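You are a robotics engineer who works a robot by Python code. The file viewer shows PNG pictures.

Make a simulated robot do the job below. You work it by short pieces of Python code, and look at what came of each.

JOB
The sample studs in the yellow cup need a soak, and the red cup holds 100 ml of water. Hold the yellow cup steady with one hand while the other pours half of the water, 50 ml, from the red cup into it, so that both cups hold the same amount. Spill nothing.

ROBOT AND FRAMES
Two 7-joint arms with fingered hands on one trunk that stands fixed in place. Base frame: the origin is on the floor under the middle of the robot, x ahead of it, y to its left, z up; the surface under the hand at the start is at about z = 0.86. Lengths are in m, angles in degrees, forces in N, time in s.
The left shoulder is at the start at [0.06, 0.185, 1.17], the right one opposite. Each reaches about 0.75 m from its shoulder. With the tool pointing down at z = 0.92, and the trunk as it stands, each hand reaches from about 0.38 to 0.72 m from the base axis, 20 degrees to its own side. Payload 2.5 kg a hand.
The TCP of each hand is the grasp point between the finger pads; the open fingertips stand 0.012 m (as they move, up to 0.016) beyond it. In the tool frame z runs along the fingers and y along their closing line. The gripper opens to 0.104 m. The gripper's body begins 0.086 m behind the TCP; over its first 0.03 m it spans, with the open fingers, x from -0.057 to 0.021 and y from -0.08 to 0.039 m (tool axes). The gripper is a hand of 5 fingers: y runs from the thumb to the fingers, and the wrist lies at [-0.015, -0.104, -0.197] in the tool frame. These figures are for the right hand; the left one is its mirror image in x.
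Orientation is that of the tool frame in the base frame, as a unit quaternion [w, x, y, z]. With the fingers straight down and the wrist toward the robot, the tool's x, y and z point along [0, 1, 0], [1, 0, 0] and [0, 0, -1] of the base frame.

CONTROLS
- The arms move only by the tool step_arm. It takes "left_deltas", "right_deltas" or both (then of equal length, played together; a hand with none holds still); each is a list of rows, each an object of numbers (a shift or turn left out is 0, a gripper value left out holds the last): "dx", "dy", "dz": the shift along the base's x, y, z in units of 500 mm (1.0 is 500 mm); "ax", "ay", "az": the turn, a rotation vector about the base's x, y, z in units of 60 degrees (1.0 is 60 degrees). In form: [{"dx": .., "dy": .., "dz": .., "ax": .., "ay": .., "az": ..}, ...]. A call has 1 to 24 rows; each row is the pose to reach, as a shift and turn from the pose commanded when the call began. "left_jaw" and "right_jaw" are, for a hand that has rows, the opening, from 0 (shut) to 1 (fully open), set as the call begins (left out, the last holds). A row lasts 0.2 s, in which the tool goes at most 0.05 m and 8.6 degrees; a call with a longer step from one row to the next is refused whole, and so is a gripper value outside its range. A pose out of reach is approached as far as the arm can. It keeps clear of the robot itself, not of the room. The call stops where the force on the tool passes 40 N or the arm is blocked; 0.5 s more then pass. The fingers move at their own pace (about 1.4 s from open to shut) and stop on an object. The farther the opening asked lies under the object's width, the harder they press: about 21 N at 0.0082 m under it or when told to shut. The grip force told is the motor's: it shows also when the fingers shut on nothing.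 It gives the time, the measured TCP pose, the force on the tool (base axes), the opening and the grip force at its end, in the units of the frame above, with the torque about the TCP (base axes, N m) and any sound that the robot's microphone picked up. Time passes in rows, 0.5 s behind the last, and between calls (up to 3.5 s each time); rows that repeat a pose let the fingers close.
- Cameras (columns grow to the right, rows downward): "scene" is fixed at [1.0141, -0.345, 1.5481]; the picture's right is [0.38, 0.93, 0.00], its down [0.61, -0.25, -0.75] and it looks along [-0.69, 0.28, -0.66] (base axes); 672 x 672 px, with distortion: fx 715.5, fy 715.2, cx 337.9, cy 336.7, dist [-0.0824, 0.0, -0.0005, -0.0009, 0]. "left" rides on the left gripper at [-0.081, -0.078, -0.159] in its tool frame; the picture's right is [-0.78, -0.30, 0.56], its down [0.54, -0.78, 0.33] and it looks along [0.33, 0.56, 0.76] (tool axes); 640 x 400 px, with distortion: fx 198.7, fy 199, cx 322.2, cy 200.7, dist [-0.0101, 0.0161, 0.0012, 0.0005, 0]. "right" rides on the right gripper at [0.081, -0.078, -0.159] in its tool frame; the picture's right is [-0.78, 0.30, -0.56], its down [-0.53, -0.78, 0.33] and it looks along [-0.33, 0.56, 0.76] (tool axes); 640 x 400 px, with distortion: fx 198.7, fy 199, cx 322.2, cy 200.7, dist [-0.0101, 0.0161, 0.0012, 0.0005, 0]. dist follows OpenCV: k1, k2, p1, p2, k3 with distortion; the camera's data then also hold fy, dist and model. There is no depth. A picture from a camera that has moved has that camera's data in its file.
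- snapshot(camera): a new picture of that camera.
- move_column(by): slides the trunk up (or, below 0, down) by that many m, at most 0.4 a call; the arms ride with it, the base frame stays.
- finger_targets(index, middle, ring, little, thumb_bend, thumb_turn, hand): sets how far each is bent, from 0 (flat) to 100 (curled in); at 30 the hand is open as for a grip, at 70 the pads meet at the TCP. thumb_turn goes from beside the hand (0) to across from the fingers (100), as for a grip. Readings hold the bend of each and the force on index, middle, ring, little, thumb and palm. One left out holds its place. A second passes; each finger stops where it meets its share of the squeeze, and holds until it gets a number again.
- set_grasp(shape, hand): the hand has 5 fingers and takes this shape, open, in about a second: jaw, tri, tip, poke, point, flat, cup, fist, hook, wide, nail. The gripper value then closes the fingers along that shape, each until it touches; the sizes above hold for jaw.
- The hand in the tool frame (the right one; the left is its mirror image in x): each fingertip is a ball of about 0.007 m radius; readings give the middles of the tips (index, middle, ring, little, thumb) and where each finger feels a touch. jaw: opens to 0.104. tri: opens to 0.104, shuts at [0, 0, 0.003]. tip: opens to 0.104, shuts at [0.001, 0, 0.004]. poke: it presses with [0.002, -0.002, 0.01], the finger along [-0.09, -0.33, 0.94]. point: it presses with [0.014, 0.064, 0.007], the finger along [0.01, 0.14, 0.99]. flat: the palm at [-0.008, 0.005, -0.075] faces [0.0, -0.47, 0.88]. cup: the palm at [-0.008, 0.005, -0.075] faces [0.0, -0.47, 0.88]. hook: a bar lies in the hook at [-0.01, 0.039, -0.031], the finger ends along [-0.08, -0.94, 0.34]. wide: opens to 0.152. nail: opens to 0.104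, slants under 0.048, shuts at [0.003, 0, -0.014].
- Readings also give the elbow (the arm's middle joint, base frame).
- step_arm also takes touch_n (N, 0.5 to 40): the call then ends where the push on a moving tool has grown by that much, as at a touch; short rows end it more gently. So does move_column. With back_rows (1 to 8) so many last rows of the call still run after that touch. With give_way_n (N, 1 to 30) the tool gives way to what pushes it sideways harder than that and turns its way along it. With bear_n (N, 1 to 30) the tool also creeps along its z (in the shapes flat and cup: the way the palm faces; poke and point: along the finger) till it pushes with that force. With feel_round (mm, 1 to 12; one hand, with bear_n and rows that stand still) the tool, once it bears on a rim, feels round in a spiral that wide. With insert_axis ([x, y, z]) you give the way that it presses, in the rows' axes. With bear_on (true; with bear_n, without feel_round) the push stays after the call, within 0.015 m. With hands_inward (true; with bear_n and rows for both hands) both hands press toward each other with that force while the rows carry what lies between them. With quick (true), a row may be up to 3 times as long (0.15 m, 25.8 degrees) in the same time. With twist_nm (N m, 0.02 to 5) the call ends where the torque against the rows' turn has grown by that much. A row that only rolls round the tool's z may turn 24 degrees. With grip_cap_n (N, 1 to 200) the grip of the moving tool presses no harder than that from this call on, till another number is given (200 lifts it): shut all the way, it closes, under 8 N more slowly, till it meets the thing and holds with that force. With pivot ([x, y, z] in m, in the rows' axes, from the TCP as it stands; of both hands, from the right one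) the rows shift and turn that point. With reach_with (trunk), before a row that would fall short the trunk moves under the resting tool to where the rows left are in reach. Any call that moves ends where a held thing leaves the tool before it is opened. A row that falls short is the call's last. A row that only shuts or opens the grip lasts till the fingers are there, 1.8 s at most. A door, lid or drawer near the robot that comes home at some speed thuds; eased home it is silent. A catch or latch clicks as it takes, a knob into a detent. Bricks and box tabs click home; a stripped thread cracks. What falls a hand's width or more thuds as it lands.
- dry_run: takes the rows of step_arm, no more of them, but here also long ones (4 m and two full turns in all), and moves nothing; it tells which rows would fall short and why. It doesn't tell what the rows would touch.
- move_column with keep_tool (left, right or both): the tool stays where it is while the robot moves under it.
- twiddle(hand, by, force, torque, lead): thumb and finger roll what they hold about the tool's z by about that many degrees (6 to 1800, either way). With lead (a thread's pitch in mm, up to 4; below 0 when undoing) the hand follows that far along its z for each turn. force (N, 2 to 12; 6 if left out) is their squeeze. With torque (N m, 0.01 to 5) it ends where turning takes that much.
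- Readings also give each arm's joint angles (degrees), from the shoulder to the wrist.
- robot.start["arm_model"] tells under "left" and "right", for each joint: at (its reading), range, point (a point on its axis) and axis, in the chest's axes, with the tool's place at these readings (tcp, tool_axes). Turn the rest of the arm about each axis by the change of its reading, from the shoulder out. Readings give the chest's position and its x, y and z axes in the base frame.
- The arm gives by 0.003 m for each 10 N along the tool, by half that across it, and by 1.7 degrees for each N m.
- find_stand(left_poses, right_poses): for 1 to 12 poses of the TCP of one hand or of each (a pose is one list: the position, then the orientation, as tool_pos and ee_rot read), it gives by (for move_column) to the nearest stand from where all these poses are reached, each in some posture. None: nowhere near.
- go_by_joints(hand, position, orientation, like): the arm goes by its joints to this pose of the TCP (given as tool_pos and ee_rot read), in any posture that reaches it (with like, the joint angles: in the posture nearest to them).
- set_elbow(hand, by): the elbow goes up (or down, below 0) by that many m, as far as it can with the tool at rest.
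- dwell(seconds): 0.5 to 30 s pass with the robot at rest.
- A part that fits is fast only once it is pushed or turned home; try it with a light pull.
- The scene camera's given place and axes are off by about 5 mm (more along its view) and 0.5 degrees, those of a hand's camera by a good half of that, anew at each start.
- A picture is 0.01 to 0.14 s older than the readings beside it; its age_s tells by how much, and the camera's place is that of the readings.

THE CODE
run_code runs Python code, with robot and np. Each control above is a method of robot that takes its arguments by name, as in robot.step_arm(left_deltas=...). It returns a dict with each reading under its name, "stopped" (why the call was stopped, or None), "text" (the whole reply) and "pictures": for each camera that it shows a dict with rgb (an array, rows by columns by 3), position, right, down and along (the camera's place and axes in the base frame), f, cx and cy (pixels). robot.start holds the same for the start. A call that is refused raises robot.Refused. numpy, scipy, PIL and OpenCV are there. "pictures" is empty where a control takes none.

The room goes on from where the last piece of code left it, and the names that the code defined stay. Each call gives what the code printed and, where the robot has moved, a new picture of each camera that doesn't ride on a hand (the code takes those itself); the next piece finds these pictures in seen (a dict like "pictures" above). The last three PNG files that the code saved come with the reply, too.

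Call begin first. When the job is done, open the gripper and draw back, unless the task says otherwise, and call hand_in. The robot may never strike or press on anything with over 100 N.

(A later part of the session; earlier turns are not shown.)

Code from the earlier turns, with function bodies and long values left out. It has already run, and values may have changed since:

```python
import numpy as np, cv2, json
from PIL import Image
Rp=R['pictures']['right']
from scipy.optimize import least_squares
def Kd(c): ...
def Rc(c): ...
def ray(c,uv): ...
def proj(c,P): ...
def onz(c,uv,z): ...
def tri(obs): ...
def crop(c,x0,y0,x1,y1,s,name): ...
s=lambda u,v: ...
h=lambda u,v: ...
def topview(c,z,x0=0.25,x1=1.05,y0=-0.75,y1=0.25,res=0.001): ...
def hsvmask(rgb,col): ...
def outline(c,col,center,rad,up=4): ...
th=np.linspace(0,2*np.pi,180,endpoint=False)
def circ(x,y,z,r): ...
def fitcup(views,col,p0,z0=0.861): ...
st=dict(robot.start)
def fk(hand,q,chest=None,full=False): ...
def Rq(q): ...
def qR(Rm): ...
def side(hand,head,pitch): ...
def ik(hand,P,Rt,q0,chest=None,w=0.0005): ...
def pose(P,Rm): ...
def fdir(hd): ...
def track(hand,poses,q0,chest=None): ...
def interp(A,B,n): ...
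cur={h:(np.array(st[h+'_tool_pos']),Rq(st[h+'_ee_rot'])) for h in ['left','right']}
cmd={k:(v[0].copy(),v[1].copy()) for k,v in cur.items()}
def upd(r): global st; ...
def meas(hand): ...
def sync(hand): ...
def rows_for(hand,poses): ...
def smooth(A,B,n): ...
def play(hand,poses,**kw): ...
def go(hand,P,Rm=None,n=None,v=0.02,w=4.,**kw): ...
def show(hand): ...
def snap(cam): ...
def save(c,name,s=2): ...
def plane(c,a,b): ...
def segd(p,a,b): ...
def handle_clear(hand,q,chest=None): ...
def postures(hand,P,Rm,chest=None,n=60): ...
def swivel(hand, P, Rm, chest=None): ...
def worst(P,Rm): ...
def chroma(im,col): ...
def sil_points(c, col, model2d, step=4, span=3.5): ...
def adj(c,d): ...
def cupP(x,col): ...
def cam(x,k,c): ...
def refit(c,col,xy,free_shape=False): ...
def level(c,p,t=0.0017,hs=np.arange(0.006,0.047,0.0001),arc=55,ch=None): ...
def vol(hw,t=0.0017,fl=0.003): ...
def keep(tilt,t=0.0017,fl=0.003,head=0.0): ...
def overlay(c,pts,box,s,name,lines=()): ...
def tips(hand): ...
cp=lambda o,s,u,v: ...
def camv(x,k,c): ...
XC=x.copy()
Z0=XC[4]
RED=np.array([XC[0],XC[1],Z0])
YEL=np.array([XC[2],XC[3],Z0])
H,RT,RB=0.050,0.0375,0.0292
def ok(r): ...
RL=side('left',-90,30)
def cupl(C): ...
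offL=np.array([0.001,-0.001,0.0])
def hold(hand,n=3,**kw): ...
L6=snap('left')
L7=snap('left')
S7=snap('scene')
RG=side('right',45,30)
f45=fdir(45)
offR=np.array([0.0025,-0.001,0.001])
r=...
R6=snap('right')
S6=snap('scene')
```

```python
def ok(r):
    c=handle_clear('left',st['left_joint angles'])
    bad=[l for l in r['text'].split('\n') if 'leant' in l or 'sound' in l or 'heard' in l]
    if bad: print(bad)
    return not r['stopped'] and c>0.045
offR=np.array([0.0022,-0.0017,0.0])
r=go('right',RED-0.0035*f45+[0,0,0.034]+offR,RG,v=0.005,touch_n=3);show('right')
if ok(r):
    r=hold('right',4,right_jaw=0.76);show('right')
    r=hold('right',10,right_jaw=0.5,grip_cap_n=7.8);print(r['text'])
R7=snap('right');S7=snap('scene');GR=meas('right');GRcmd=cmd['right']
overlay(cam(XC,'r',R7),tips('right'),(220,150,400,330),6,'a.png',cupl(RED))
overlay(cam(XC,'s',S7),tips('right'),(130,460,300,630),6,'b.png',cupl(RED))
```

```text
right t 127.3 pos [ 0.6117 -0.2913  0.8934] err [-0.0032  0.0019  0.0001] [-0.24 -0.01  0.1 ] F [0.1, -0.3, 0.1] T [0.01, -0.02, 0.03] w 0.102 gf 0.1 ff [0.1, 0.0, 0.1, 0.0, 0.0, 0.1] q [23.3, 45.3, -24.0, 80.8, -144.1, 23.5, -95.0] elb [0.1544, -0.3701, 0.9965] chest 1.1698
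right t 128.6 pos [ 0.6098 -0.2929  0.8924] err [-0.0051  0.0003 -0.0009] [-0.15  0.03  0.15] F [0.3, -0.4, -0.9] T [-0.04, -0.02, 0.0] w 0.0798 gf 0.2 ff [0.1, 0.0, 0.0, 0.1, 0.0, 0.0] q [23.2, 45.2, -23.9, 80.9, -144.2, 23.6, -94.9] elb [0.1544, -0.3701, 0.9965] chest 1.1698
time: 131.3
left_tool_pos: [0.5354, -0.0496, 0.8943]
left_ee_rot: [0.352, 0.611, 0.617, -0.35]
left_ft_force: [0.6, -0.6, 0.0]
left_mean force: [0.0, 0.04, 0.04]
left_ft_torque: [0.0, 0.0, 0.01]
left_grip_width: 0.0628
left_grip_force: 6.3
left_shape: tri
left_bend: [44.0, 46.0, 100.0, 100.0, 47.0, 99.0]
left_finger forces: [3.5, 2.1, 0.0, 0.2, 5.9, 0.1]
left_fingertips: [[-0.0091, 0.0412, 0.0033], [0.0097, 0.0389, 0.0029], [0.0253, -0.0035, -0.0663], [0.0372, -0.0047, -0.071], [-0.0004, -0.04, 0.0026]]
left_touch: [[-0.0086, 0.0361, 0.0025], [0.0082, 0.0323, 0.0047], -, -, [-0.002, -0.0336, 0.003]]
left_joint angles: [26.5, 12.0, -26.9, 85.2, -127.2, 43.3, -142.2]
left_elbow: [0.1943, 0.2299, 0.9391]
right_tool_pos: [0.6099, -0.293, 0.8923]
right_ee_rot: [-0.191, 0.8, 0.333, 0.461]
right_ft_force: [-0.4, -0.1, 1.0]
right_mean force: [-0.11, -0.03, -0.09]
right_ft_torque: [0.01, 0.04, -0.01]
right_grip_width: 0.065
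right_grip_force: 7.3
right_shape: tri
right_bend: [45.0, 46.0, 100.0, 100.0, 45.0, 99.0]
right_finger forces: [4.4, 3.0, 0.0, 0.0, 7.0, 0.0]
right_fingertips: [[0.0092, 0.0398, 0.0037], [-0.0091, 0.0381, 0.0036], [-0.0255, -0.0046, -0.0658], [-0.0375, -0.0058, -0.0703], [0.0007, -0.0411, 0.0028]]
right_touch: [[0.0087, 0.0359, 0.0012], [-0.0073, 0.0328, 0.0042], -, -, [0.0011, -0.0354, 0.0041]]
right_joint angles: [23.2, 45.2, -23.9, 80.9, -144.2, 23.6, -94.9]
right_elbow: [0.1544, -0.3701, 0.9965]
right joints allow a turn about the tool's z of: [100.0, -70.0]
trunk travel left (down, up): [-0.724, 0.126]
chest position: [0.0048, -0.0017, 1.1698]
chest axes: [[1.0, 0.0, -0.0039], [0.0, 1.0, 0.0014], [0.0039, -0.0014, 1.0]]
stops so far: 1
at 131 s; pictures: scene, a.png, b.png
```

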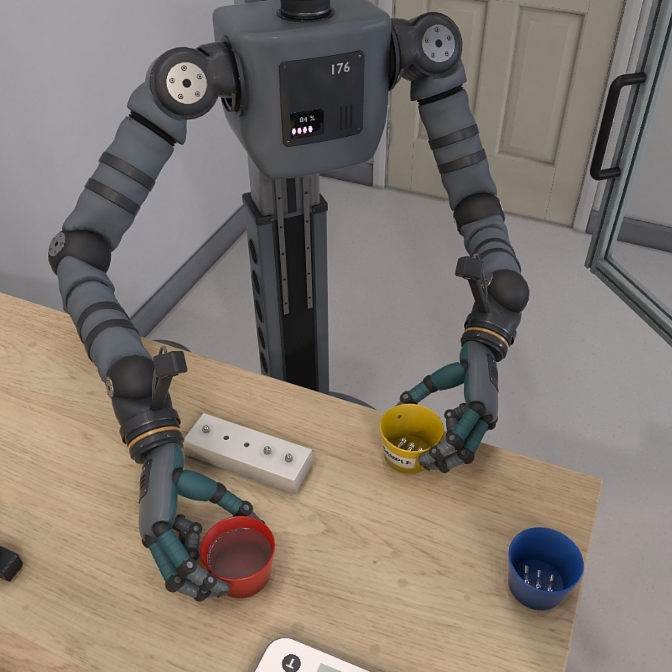

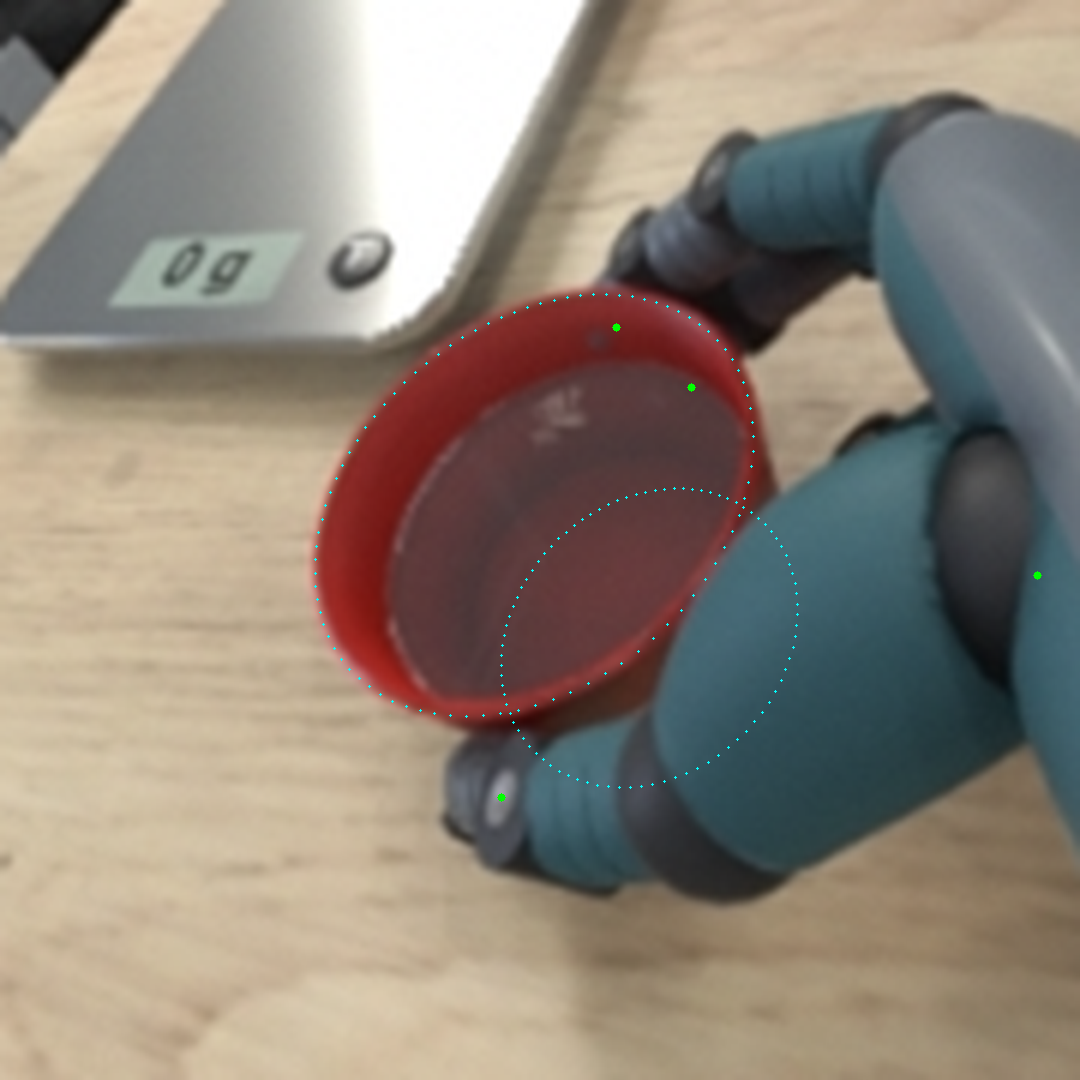

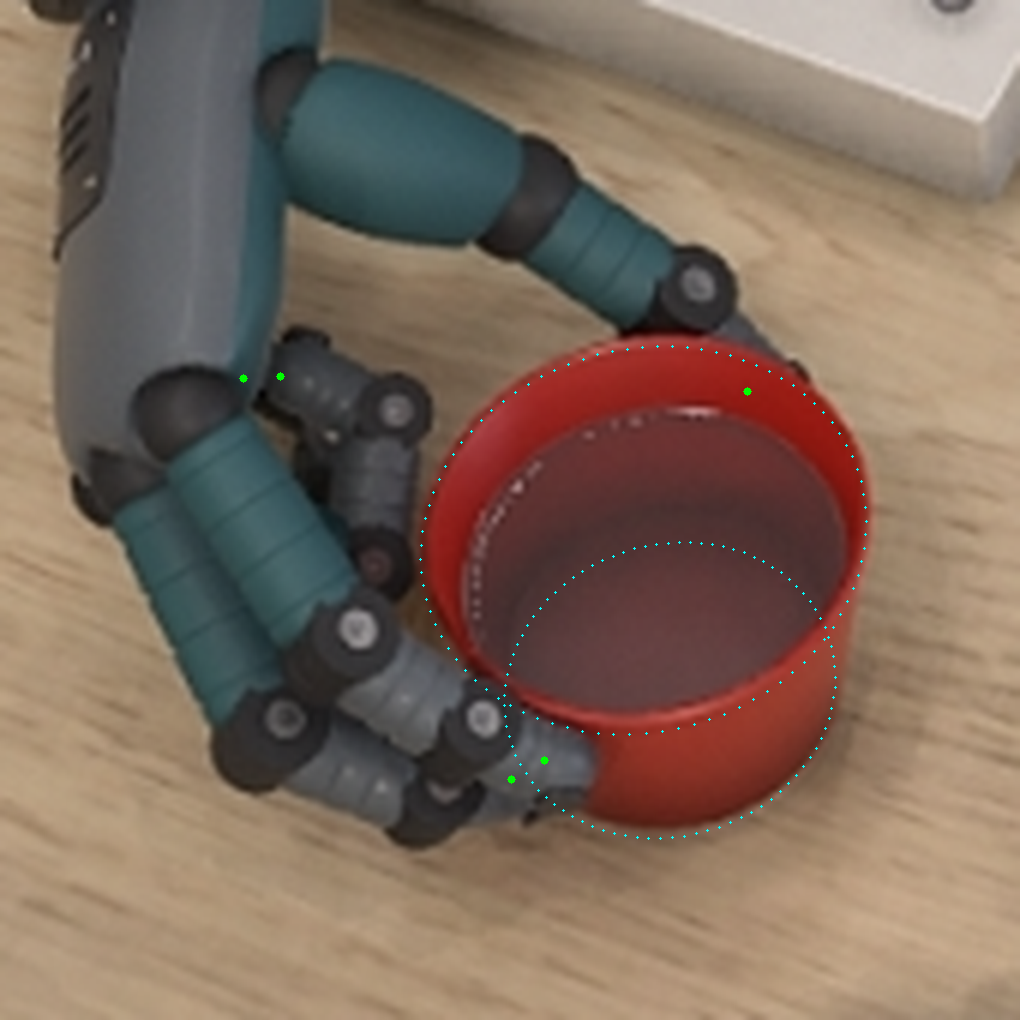

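```python
r=go('right',cmd['right'][0]+[0,0,0.025],n=10);show('right');ok(r)
W0=[]
for i in range(3):
    r=upd(robot.dwell(seconds=15));print(r['right_mean force'],r['right_grip_width'],r['right_finger forces'],r['right_tool_pos']);W0.append(r['right_mean force'][2])
R8=snap('right');S8=snap('scene')
a=np.concatenate([R7['rgb'][180:300,250:370],R8['rgb'][180:300,250:370]],1)
Image.fromarray(a).resize((a.shape[1]*6,a.shape[0]*6),Image.LANCZOS).save('a.png')
crop(S8,130,440,300,610,6,'b.png')
```

```text
right t 133.5 pos [ 0.6112 -0.2916  0.9179] err [-0.0037  0.0016 -0.0004] [-0.15  0.03  0.15] F [-0.3, -0.8, -1.7] T [-0.02, -0.02, 0.01] w 0.0637 gf 7.8 ff [4.5, 2.8, 0.1, 0.0, 7.3, 0.0] q [24.2, 47.1, -22.9, 84.7, -143.7, 27.7, -93.5] elb [0.1537, -0.3766, 1.0063] chest 1.1698
[0.01, 0.05, -1.17] 0.0627 [4.4, 2.7, 0.0, 0.0, 7.2, 0.1] [0.6113, -0.2914, 0.9187]
[0.07, 0.02, -1.09] 0.0637 [4.3, 2.8, 0.1, 0.0, 7.2, 0.0] [0.6113, -0.2914, 0.9187]
[-0.05, -0.05, -1.13] 0.0636 [4.9, 2.5, 0.0, 0.0, 7.2, 0.1] [0.6113, -0.2914, 0.9187]
at 179 s; pictures: scene, a.png, b.png
```

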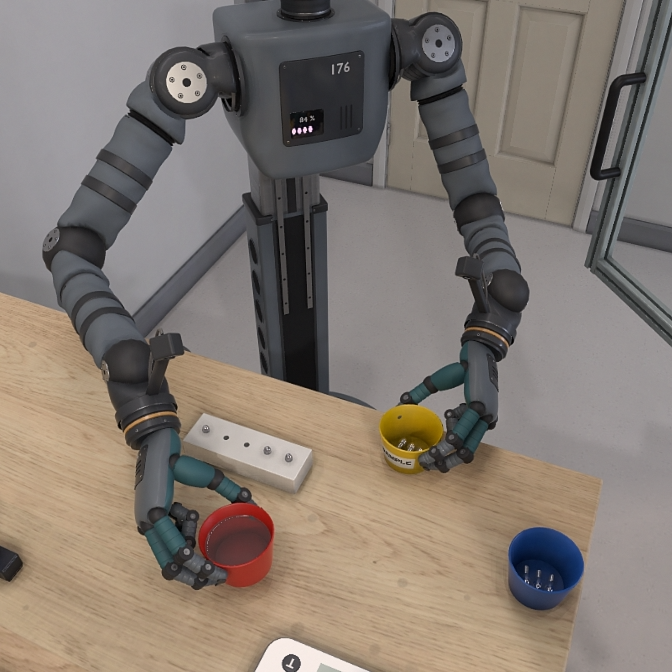

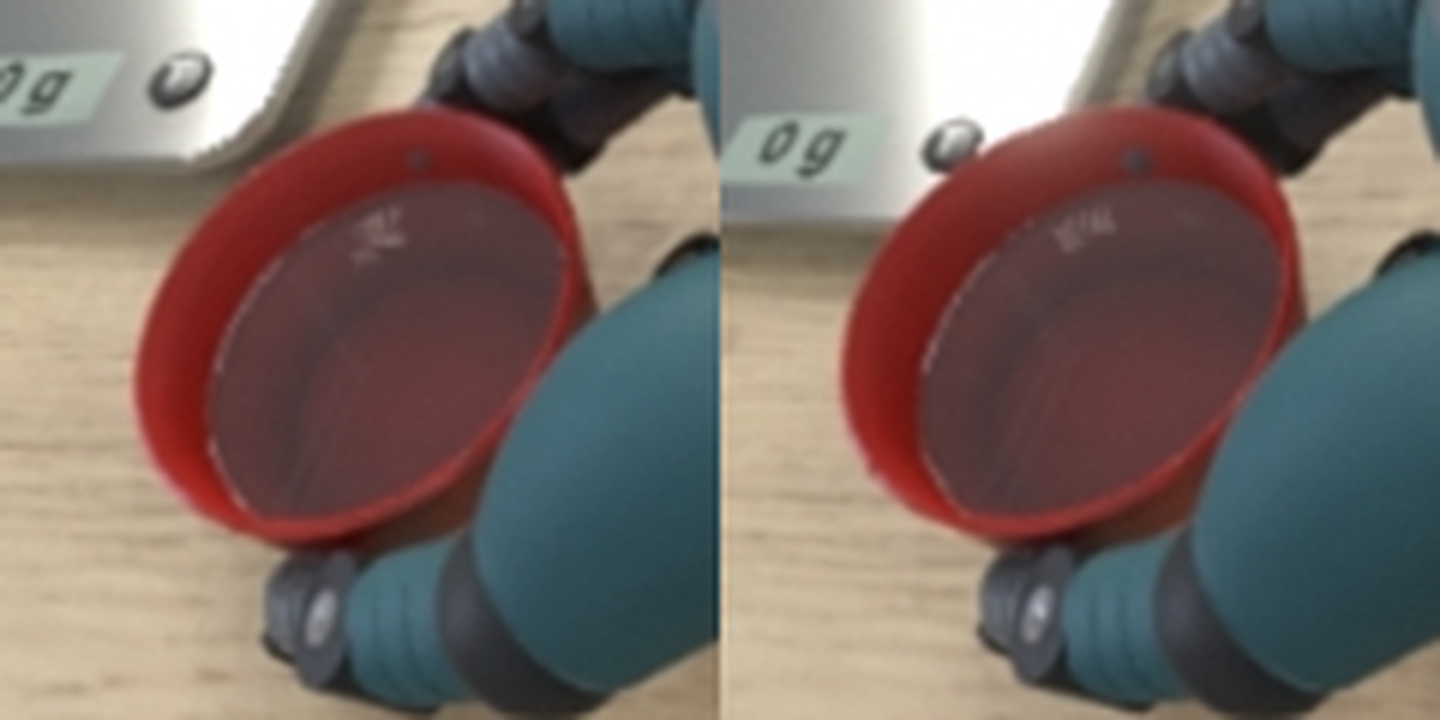

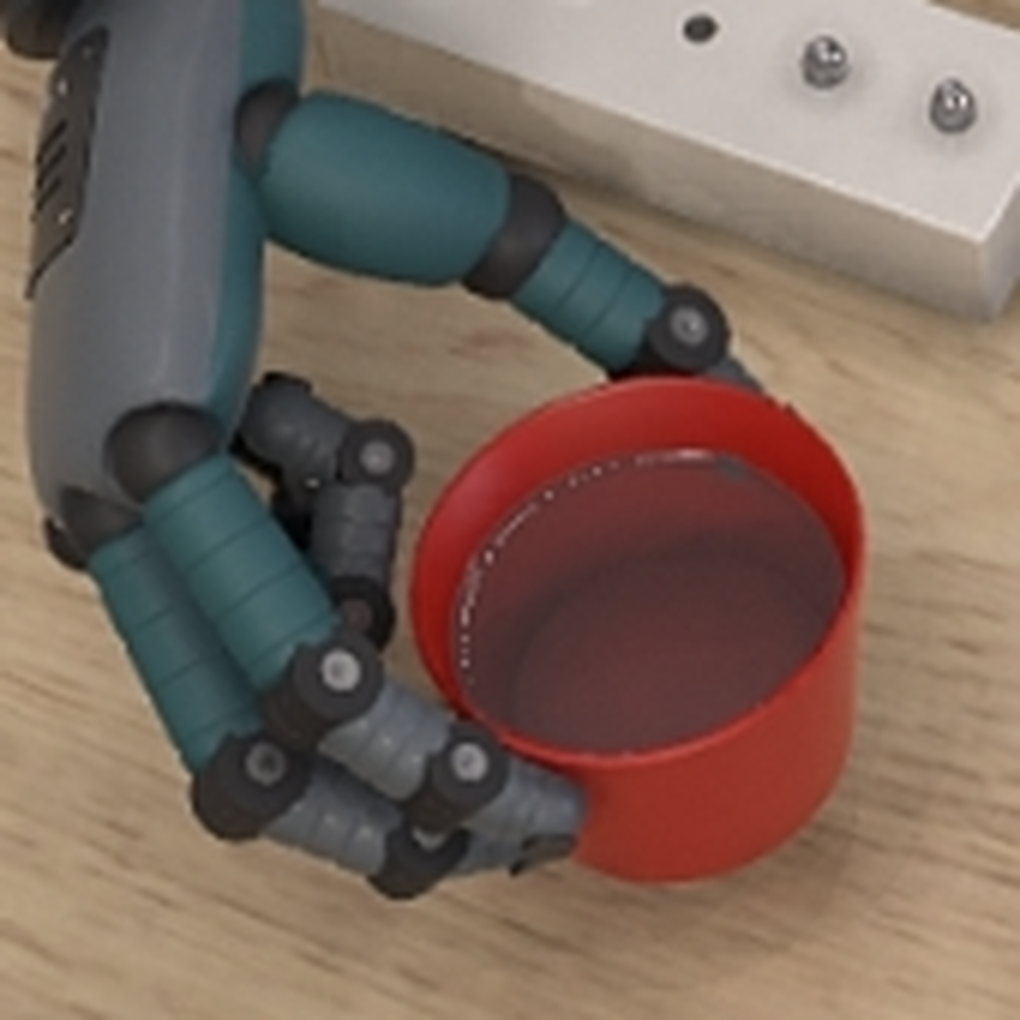

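```python
def frame_from_axis(a):
    a=a/np.linalg.norm(a);e1=np.cross([0,1,0],a);e1/=np.linalg.norm(e1);return np.c_[e1,np.cross(a,e1),a]
def cup_pts(top,axis,n=None):
    F=frame_from_axis(axis);u=np.c_[np.cos(th),np.sin(th),np.zeros(len(th))]@F.T
    return top+RT*u,top-H*F[:,2]+RB*u
def toolcam(k,c):
    # the same picture, with the camera expressed in the tool frame
    sg=1 if k=='r' else -1
    return c
Pm,Rm=cur['right']; camT_R=Rm.T@Rc(Rp).T; camT_p=Rm.T@(Rp['position']-Pm)
print(camT_p,camT_R.T)
def rtool(c): return cam(XC,'r',{**c,'position':camT_p,'right':camT_R[:,0],'down':camT_R[:,1],'along':camT_R[:,2]})
def rim_inner(c,top,axis,t=0.0015,sel=None,span=2.5):
    # rim's inner edge where it borders water or darker interior (near side)
    pass
def fit_pose(c,top,axis,fix_axis=False,its=3,maskf=None):
    p=np.r_[top,0,0];F=frame_from_axis(axis)
    ax=lambda p:(F[:,2]+p[3]*F[:,0]+p[4]*F[:,1])/np.linalg.norm([1,p[3],p[4]])
    for it in range(its):
        o=sil_points(c,'red',proj(c,np.concatenate(cup_pts(p[:3],ax(p)))),step=2,span=4.5 if it==0 else 2.5)
        if maskf is not None: o=o[maskf(o)]
        f=lambda q:np.r_[(proj(c,np.concatenate(cup_pts(q[:3],ax(q))))@o[:,2:].T).max(0)-(o[:,:2]*o[:,2:]).sum(1),q[3:]*(1000 if fix_axis else 1)]
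        r=least_squares(f,p,loss='cauchy',f_scale=0.3,x_scale=[.001]*3+[.02]*2);p=r.x
    return p[:3],ax(p),np.median(np.abs(r.fun))
top0=GR[1].T@(RED+[0,0,H]-GR[0]);ax0=GR[1].T@np.array([0,0,1.]);print('nominal',top0,ax0)
def rep(ax): return np.degrees(np.arctan2(ax[2],ax[0])),np.degrees(np.arcsin(ax[1]))
mk=lambda o:~((o[:,0]>322)&(o[:,1]>231))
R9=snap('right')
for c in [R7,R8,R9]:
    t_,a_,e=fit_pose(rtool(c),top0,ax0,maskf=mk);print(t_,np.round(rep(a_),1),e)
for c,dz in [(S7,0),(S8,0.025)]:
    t_,a_,e=fit_pose(cam(XC,'s',c),RED+[0,0,H+dz],np.array([0,0,1.]),maskf=lambda o:~((o[:,0]<232)&(o[:,1]>555)));print(t_,np.degrees([a_@f45,a_@fdir(135)]).round(1),e)
```

```text
[ 0.0787 -0.0772 -0.1588] [[-0.7764  0.2948 -0.5571]
 [-0.5345 -0.7763  0.3341]
 [-0.334   0.5572  0.7603]]
nominal [ 0.018   0.0009 -0.0029] [ 0.8649  0.0014 -0.5019]
[ 0.0159  0.0017 -0.0057] [-29.3   1.6] 0.12084141858883868
[ 0.017   0.0012 -0.0061] [-33.2   1.2] 0.1596569981634488
[ 0.0172  0.0013 -0.0062] [-32.8   1.6] 0.2016423259837552
[ 0.6162 -0.2885  0.914 ] [-0.4 -0.2] 0.08929986759380881
[ 0.6169 -0.288   0.9388] [-4.2 -0.2] 0.0731969005670976
at 179 s; pictures: none, as the robot has not moved
```

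```python
topT,axT=t_,a_
topT,axT,e=fit_pose(rtool(R9),top0,ax0,maskf=mk)
lean=3.8  # cup leans back in the hand by this much
def lipT():
    fw=np.cross(axT,[0,1,0]);fw/=np.linalg.norm(fw); fw*=np.sign(fw[2]); return topT+RT*fw
print('lip in tool',lipT())
PH=85.
def pour_pose(theta,d,clear=0.006,lat=0.0):
    Rm=side('right',PH,30+lean+theta)
    hl=H+0.0507*np.cos(np.radians(theta+9.4))+clear
    lip=YEL+d*fdir(PH)+lat*fdir(PH+90)+[0,0,hl]
    return lip-Rm@lipT()+offP,Rm
offP=np.array([0.003,-0.0015,0.0])
r=go('right',np.r_[cmd['right'][0][:2],Z0+0.10],side('right',45,30+lean),n=16);show('right');ok(r)
poses=[pour_pose(0,-0.05,0.015),pour_pose(0,-0.01,0.01),pour_pose(15,0),pour_pose(25,0.002),pour_pose(35,0.004),pour_pose(45,0.006),pour_pose(50,0.006)]
for p in poses: print(p[0])
print(robot.dry_run(right_deltas=rows_for('right',poses))['text'])
r=upd(robot.dwell(seconds=20));print(r['right_mean force']);W0.append(r['right_mean force'][2])
R9=snap('right');t_,a_,e=fit_pose(rtool(R9),topT,axT,maskf=mk);print(t_,np.round(rep(a_),1),e)
```

```text
lip in tool [0.0375 0.0013 0.0253]
right t 182.0 pos [ 0.6113 -0.293   0.9598] err [-0.0036  0.0002  0.0005] [-0.21 -0.01 -0.2 ] F [-0.7, -0.8, -1.0] T [0.03, 0.0, 0.0] w 0.0622 gf 7.8 ff [4.7, 2.8, 0.1, 0.0, 7.3, 0.0] q [29.2, 50.1, -23.1, 90.3, -142.8, 38.9, -92.3] elb [0.1631, -0.3875, 1.0206] chest 1.1698
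[ 0.5287 -0.1459  0.9573]
[ 0.5322 -0.106   0.9523]
[ 0.5328 -0.099   0.9558]
[ 0.5329 -0.0973  0.9594]
[ 0.5332 -0.0943  0.9616]
[ 0.5336 -0.0899  0.9624]
[ 0.5337 -0.0882  0.9623]
every row is in reach
right fingertips at the last pose, as now bent (base frame): [[0.571, -0.081, 0.96], [0.567, -0.099, 0.958], [0.523, -0.118, 1.024], [0.521, -0.13, 1.028], [0.491, -0.083, 0.959]]
[-0.02, 0.01, -1.15]
[ 0.0163  0.0009 -0.0056] [-32.9   0.3] 0.11434590465688643
at 202 s; pictures: scene
```

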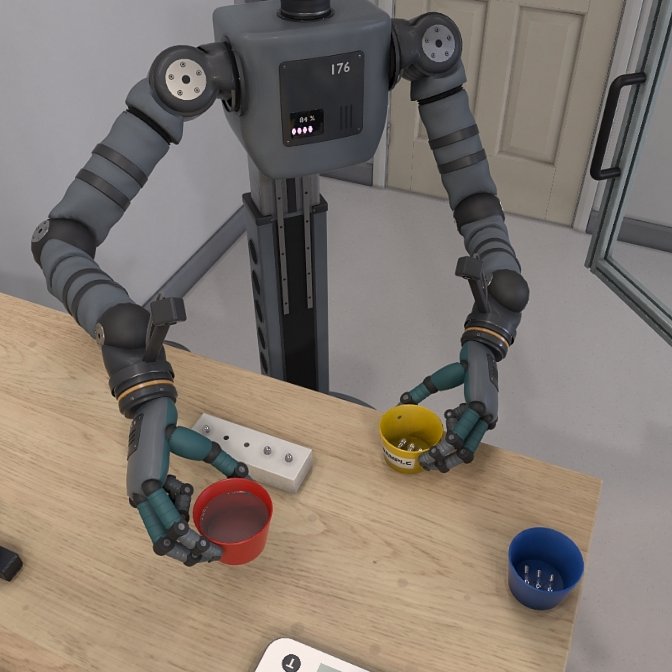

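```python
PRE=pour_pose(0,-0.05,0.017)
r=go('right',*PRE,n=24);show('right');show('left');ok(r)
for i in range(2):
    r=upd(robot.dwell(seconds=20));print(r['right_mean force'],r['left_mean force']);W0.append(r['right_mean force'][2])
def look(tag=''):
    global Rn,Ln,Sn
    Rn,Ln,Sn=snap('right'),snap('left'),snap('scene')
    crop(Rn,200,140,380,330,6,'a.png');crop(Ln,260,130,460,320,6,'b.png');crop(Sn,290,330,490,500,6,'c.png')
look()
t_,a_,e=fit_pose(rtool(Rn),topT,axT,maskf=mk);print(t_,np.round(rep(a_),1),e)
P,Rm=meas('right');print('top',P+Rm@t_,'axis',Rm@a_)
```

```text
right t 207.5 pos [ 0.5256 -0.145   0.9595] err [-0.0031  0.0009  0.0002] [-0.06  0.11 -0.18] F [-0.2, 0.2, -1.0] T [0.0, 0.02, 0.03] w 0.0625 gf 7.6 ff [4.6, 2.6, 0.0, 0.0, 7.2, 0.1] q [33.2, 54.6, -35.2, 96.7, -92.4, 36.5, -141.4] elb [0.1641, -0.3987, 1.0406] chest 1.1698
left t 207.5 pos [ 0.5354 -0.0497  0.8944] err [-0.0006  0.0002  0.0011] [0.49 0.1  0.5 ] F [-1.4, -0.7, -0.5] T [-0.01, -0.01, -0.02] w 0.0635 gf 6.4 ff [3.8, 1.7, 0.1, 0.1, 5.7, 0.0] q [26.5, 11.9, -26.9, 85.2, -127.3, 43.3, -142.1] elb [0.1957, 0.2314, 0.9371] chest 1.1698
[0.03, 0.08, -1.14] [-0.01, -0.04, 0.06]
[0.04, 0.02, -1.15] [-0.01, -0.03, 0.09]
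[ 0.0164  0.0007 -0.0061] [-33.2  -0.1] 0.1081567195140849
top [ 0.5267 -0.141   0.9764] axis [0.0018 0.0114 0.9999]
at 248 s; pictures: scene, a.png, b.png, c.png
```

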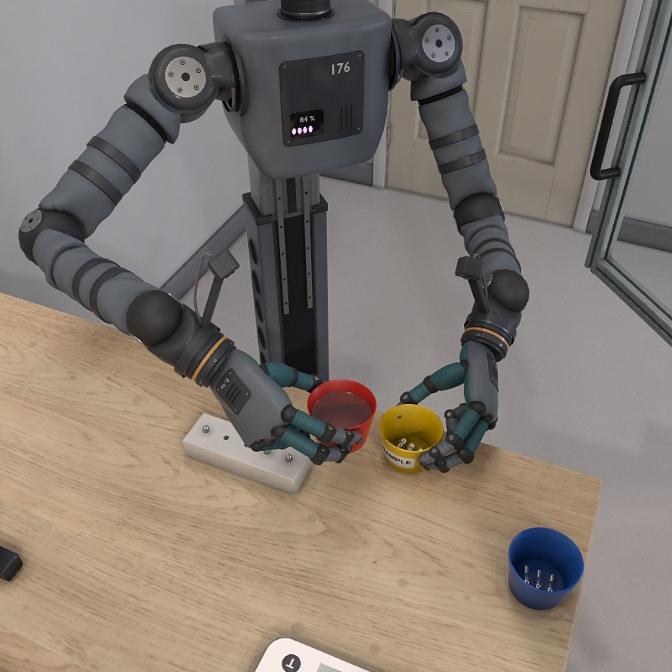

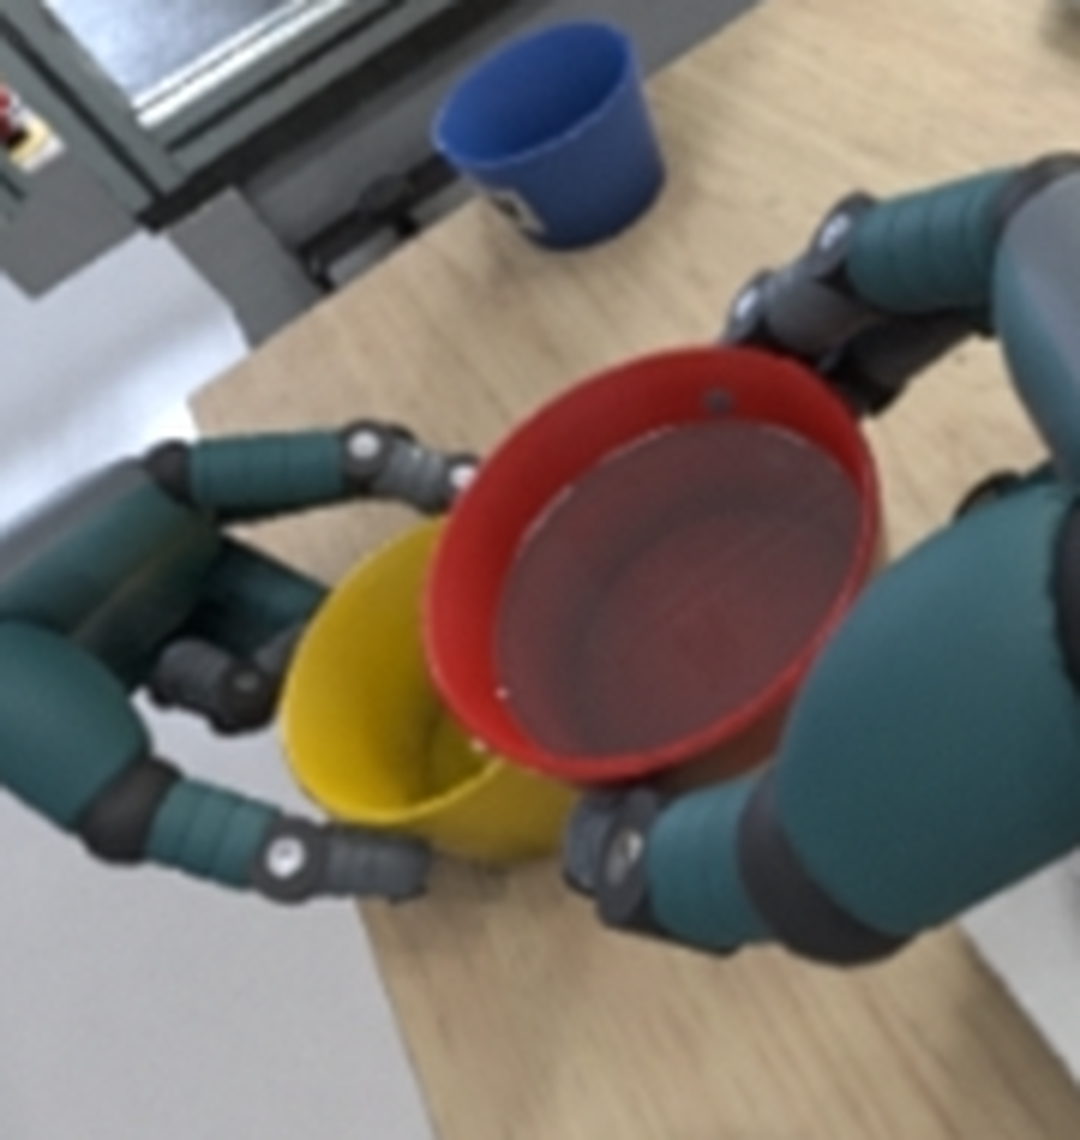

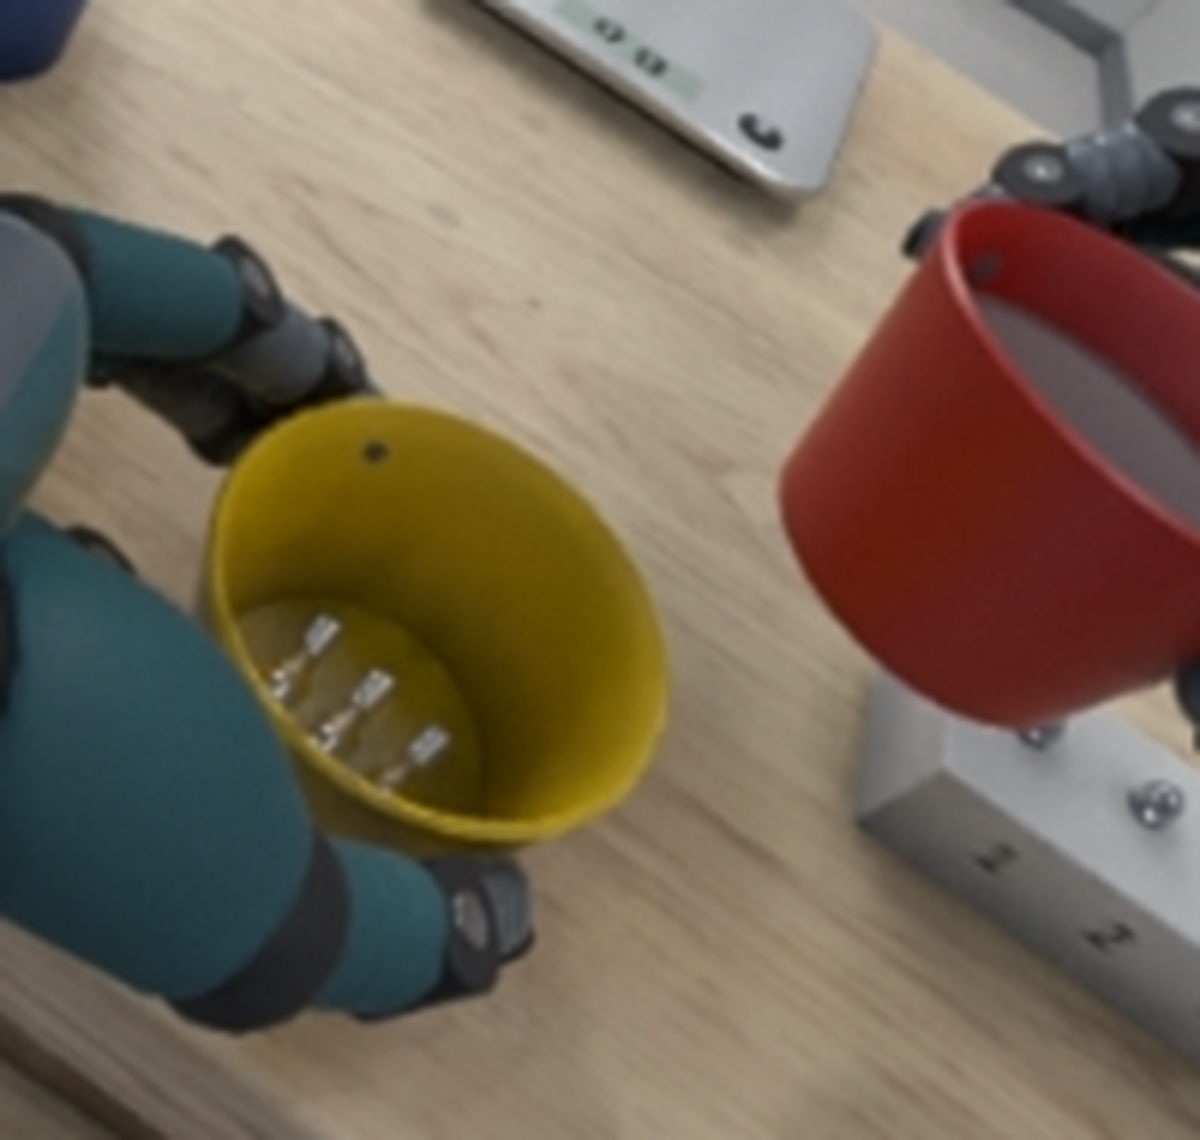

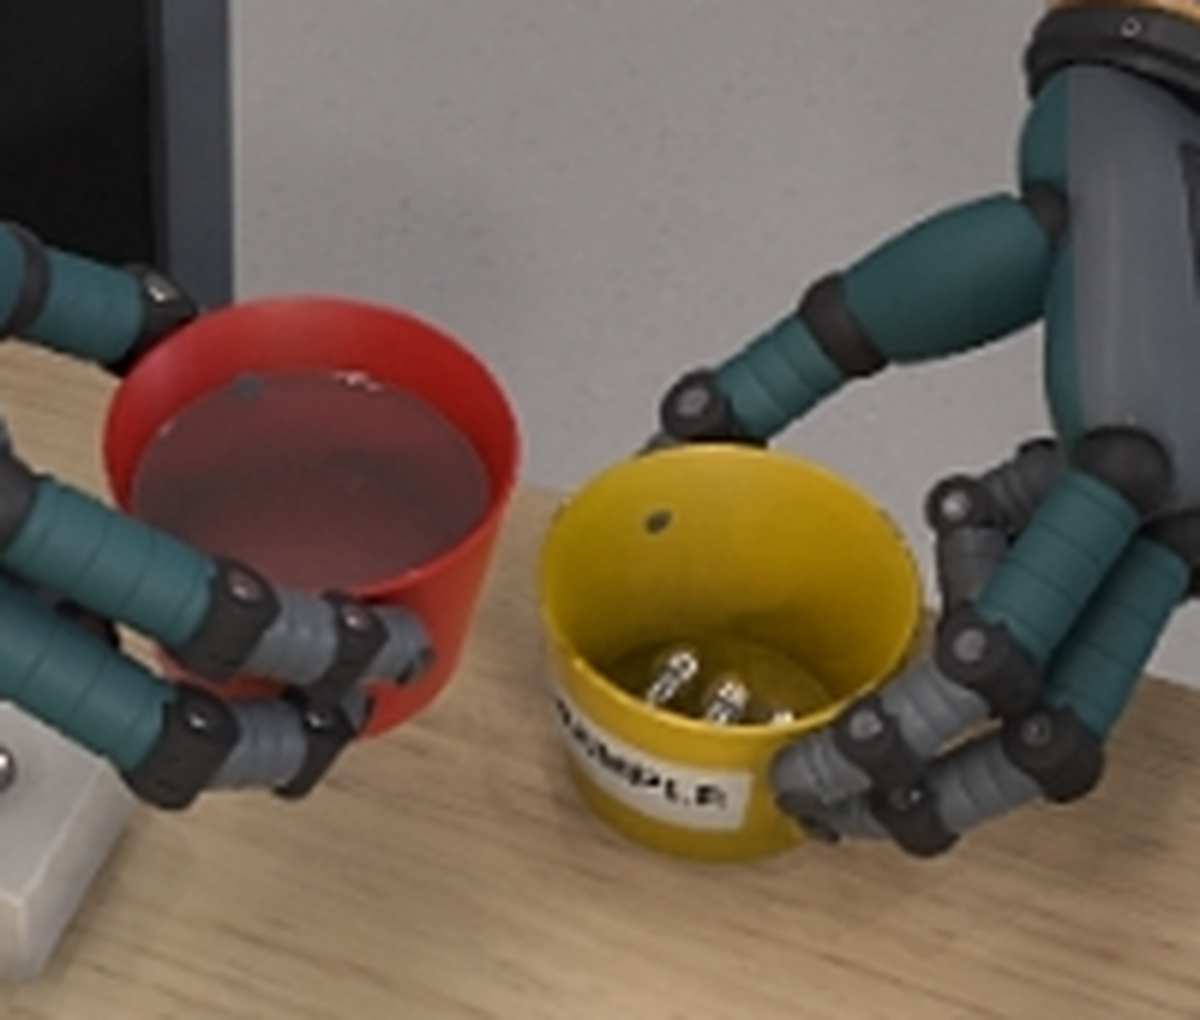

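```python
r=go('right',*pour_pose(14,0.0,0.008),n=20);show('right');show('left');ok(r)
upd(robot.dwell(seconds=1));look()
def yfit(c,maskf=None):
    p=YEL[:2].copy()
    PP=lambda p:np.r_[circ(p[0],p[1],Z0+H,RT),circ(p[0],p[1],Z0,RB)]
    for it in range(3):
        o=sil_points(c,'yel',proj(c,PP(p)),step=2,span=4.5 if it==0 else 2.5)
        if maskf is not None:o=o[maskf(o)]
        r=least_squares(lambda q:(proj(c,PP(q))@o[:,2:].T).max(0)-(o[:,:2]*o[:,2:]).sum(1),p,loss='cauchy',f_scale=0.3,x_scale=0.001);p=r.x
    return p
Ysc=yfit(cam(XC,'s',S7));Ylc=yfit(cam(XC,'l',L7));print(Ysc,Ylc)
def joint_fit(cams,top,axis):
    p=np.r_[top,0,0];F=frame_from_axis(axis)
    ax=lambda p:(F[:,2]+p[3]*F[:,0]+p[4]*F[:,1])/np.linalg.norm([1,p[3],p[4]])
    for it in range(3):
        os_=[sil_points(c,'red',proj(c,np.concatenate(cup_pts(p[:3],ax(p)))),step=2,span=5 if it==0 else 2.5) for c in cams]
        f=lambda q:np.concatenate([(proj(c,np.concatenate(cup_pts(q[:3],ax(q))))@o[:,2:].T).max(0)-(o[:,:2]*o[:,2:]).sum(1) for c,o in zip(cams,os_)])
        r=least_squares(f,p,loss='cauchy',f_scale=0.3,x_scale=[.001]*3+[.02]*2);p=r.x
    return p[:3],ax(p),np.median(np.abs(r.fun))
def shifted(c,dxy): return {**c,'position':c['position']+np.r_[dxy,0]}
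def report():
    t_,a_,e=fit_pose(rtool(Rn),topT,axT,maskf=mk);P,Rm=meas('right');out=[('own',P+Rm@t_,Rm@a_,e)]
    cs=shifted(cam(XC,'s',Sn),YEL[:2]-Ysc);cl=shifted(cam(XC,'l',{**L7,'rgb':Ln['rgb']}),YEL[:2]-Ylc)
    for nm,cc in [('scene',[cs]),('left',[cl]),('both',[cs,cl])]: out.append((nm,)+joint_fit(cc,out[0][1],out[0][2]))
    print('in hand',t_,np.round(rep(a_),1))
    for nm,t,a,e in out:
        rim,bot=cup_pts(t,a);lip=rim[rim[:,2].argmin()];lo=bot[bot[:,2].argmin()]
        g=lambda P:np.round(1000*np.array([(P-YEL)@fdir(PH),(P-YEL)@fdir(PH+90),P[2]-Z0-H]),1)
        print(nm,'tilt',round(np.degrees(np.arccos(a[2])),1),'dir',round(np.degrees(np.arctan2(a[1],a[0]))),'lip',g(lip),'foot',g(lo),round(e,2))
report()
```

```text
right t 252.0 pos [ 0.5303 -0.0967  0.9586] err [-0.0025  0.0022  0.0012] [-0.12  0.02 -0.21] F [-0.4, 0.5, -0.4] T [-0.01, 0.01, 0.02] w 0.0625 gf 7.9 ff [4.5, 2.6, 0.0, 0.1, 7.2, 0.1] q [44.6, 47.4, -43.7, 102.6, -120.3, 50.6, -119.8] elb [0.204, -0.3722, 1.0432] chest 1.1698
left t 252.0 pos [ 0.5355 -0.0495  0.8944] err [-0.0005  0.0004  0.0011] [0.49 0.1  0.5 ] F [0.0, 0.3, 0.5] T [-0.02, 0.04, 0.02] w 0.0645 gf 5.7 ff [3.6, 2.2, 0.0, 0.0, 5.7, 0.0] q [26.5, 11.9, -27.0, 85.3, -127.4, 43.4, -142.1] elb [0.1957, 0.2314, 0.9371] chest 1.1698
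[ 0.535  -0.0521] [ 0.5367 -0.0529]
in hand [ 0.0167  0.0005 -0.0062] [-32.8  -0.1]
own tilt 15.1 dir 85 lip [-0.4  1.4 55.4] foot [-21.4   1.5   9.3] 0.11
scene tilt 14.8 dir 86 lip [ 0.7  0.9 56.3] foot [-20.1   0.6  10.1] 0.14
left tilt 14.3 dir 84 lip [ 3.8  2.4 56.2] foot [-16.5   2.6   9.8] 0.17
both tilt 16.7 dir 87 lip [ 2.4  3.2 52.9] foot [-19.9   2.5   7.4] 0.38
at 253 s; pictures: scene, a.png, b.png, c.png
```

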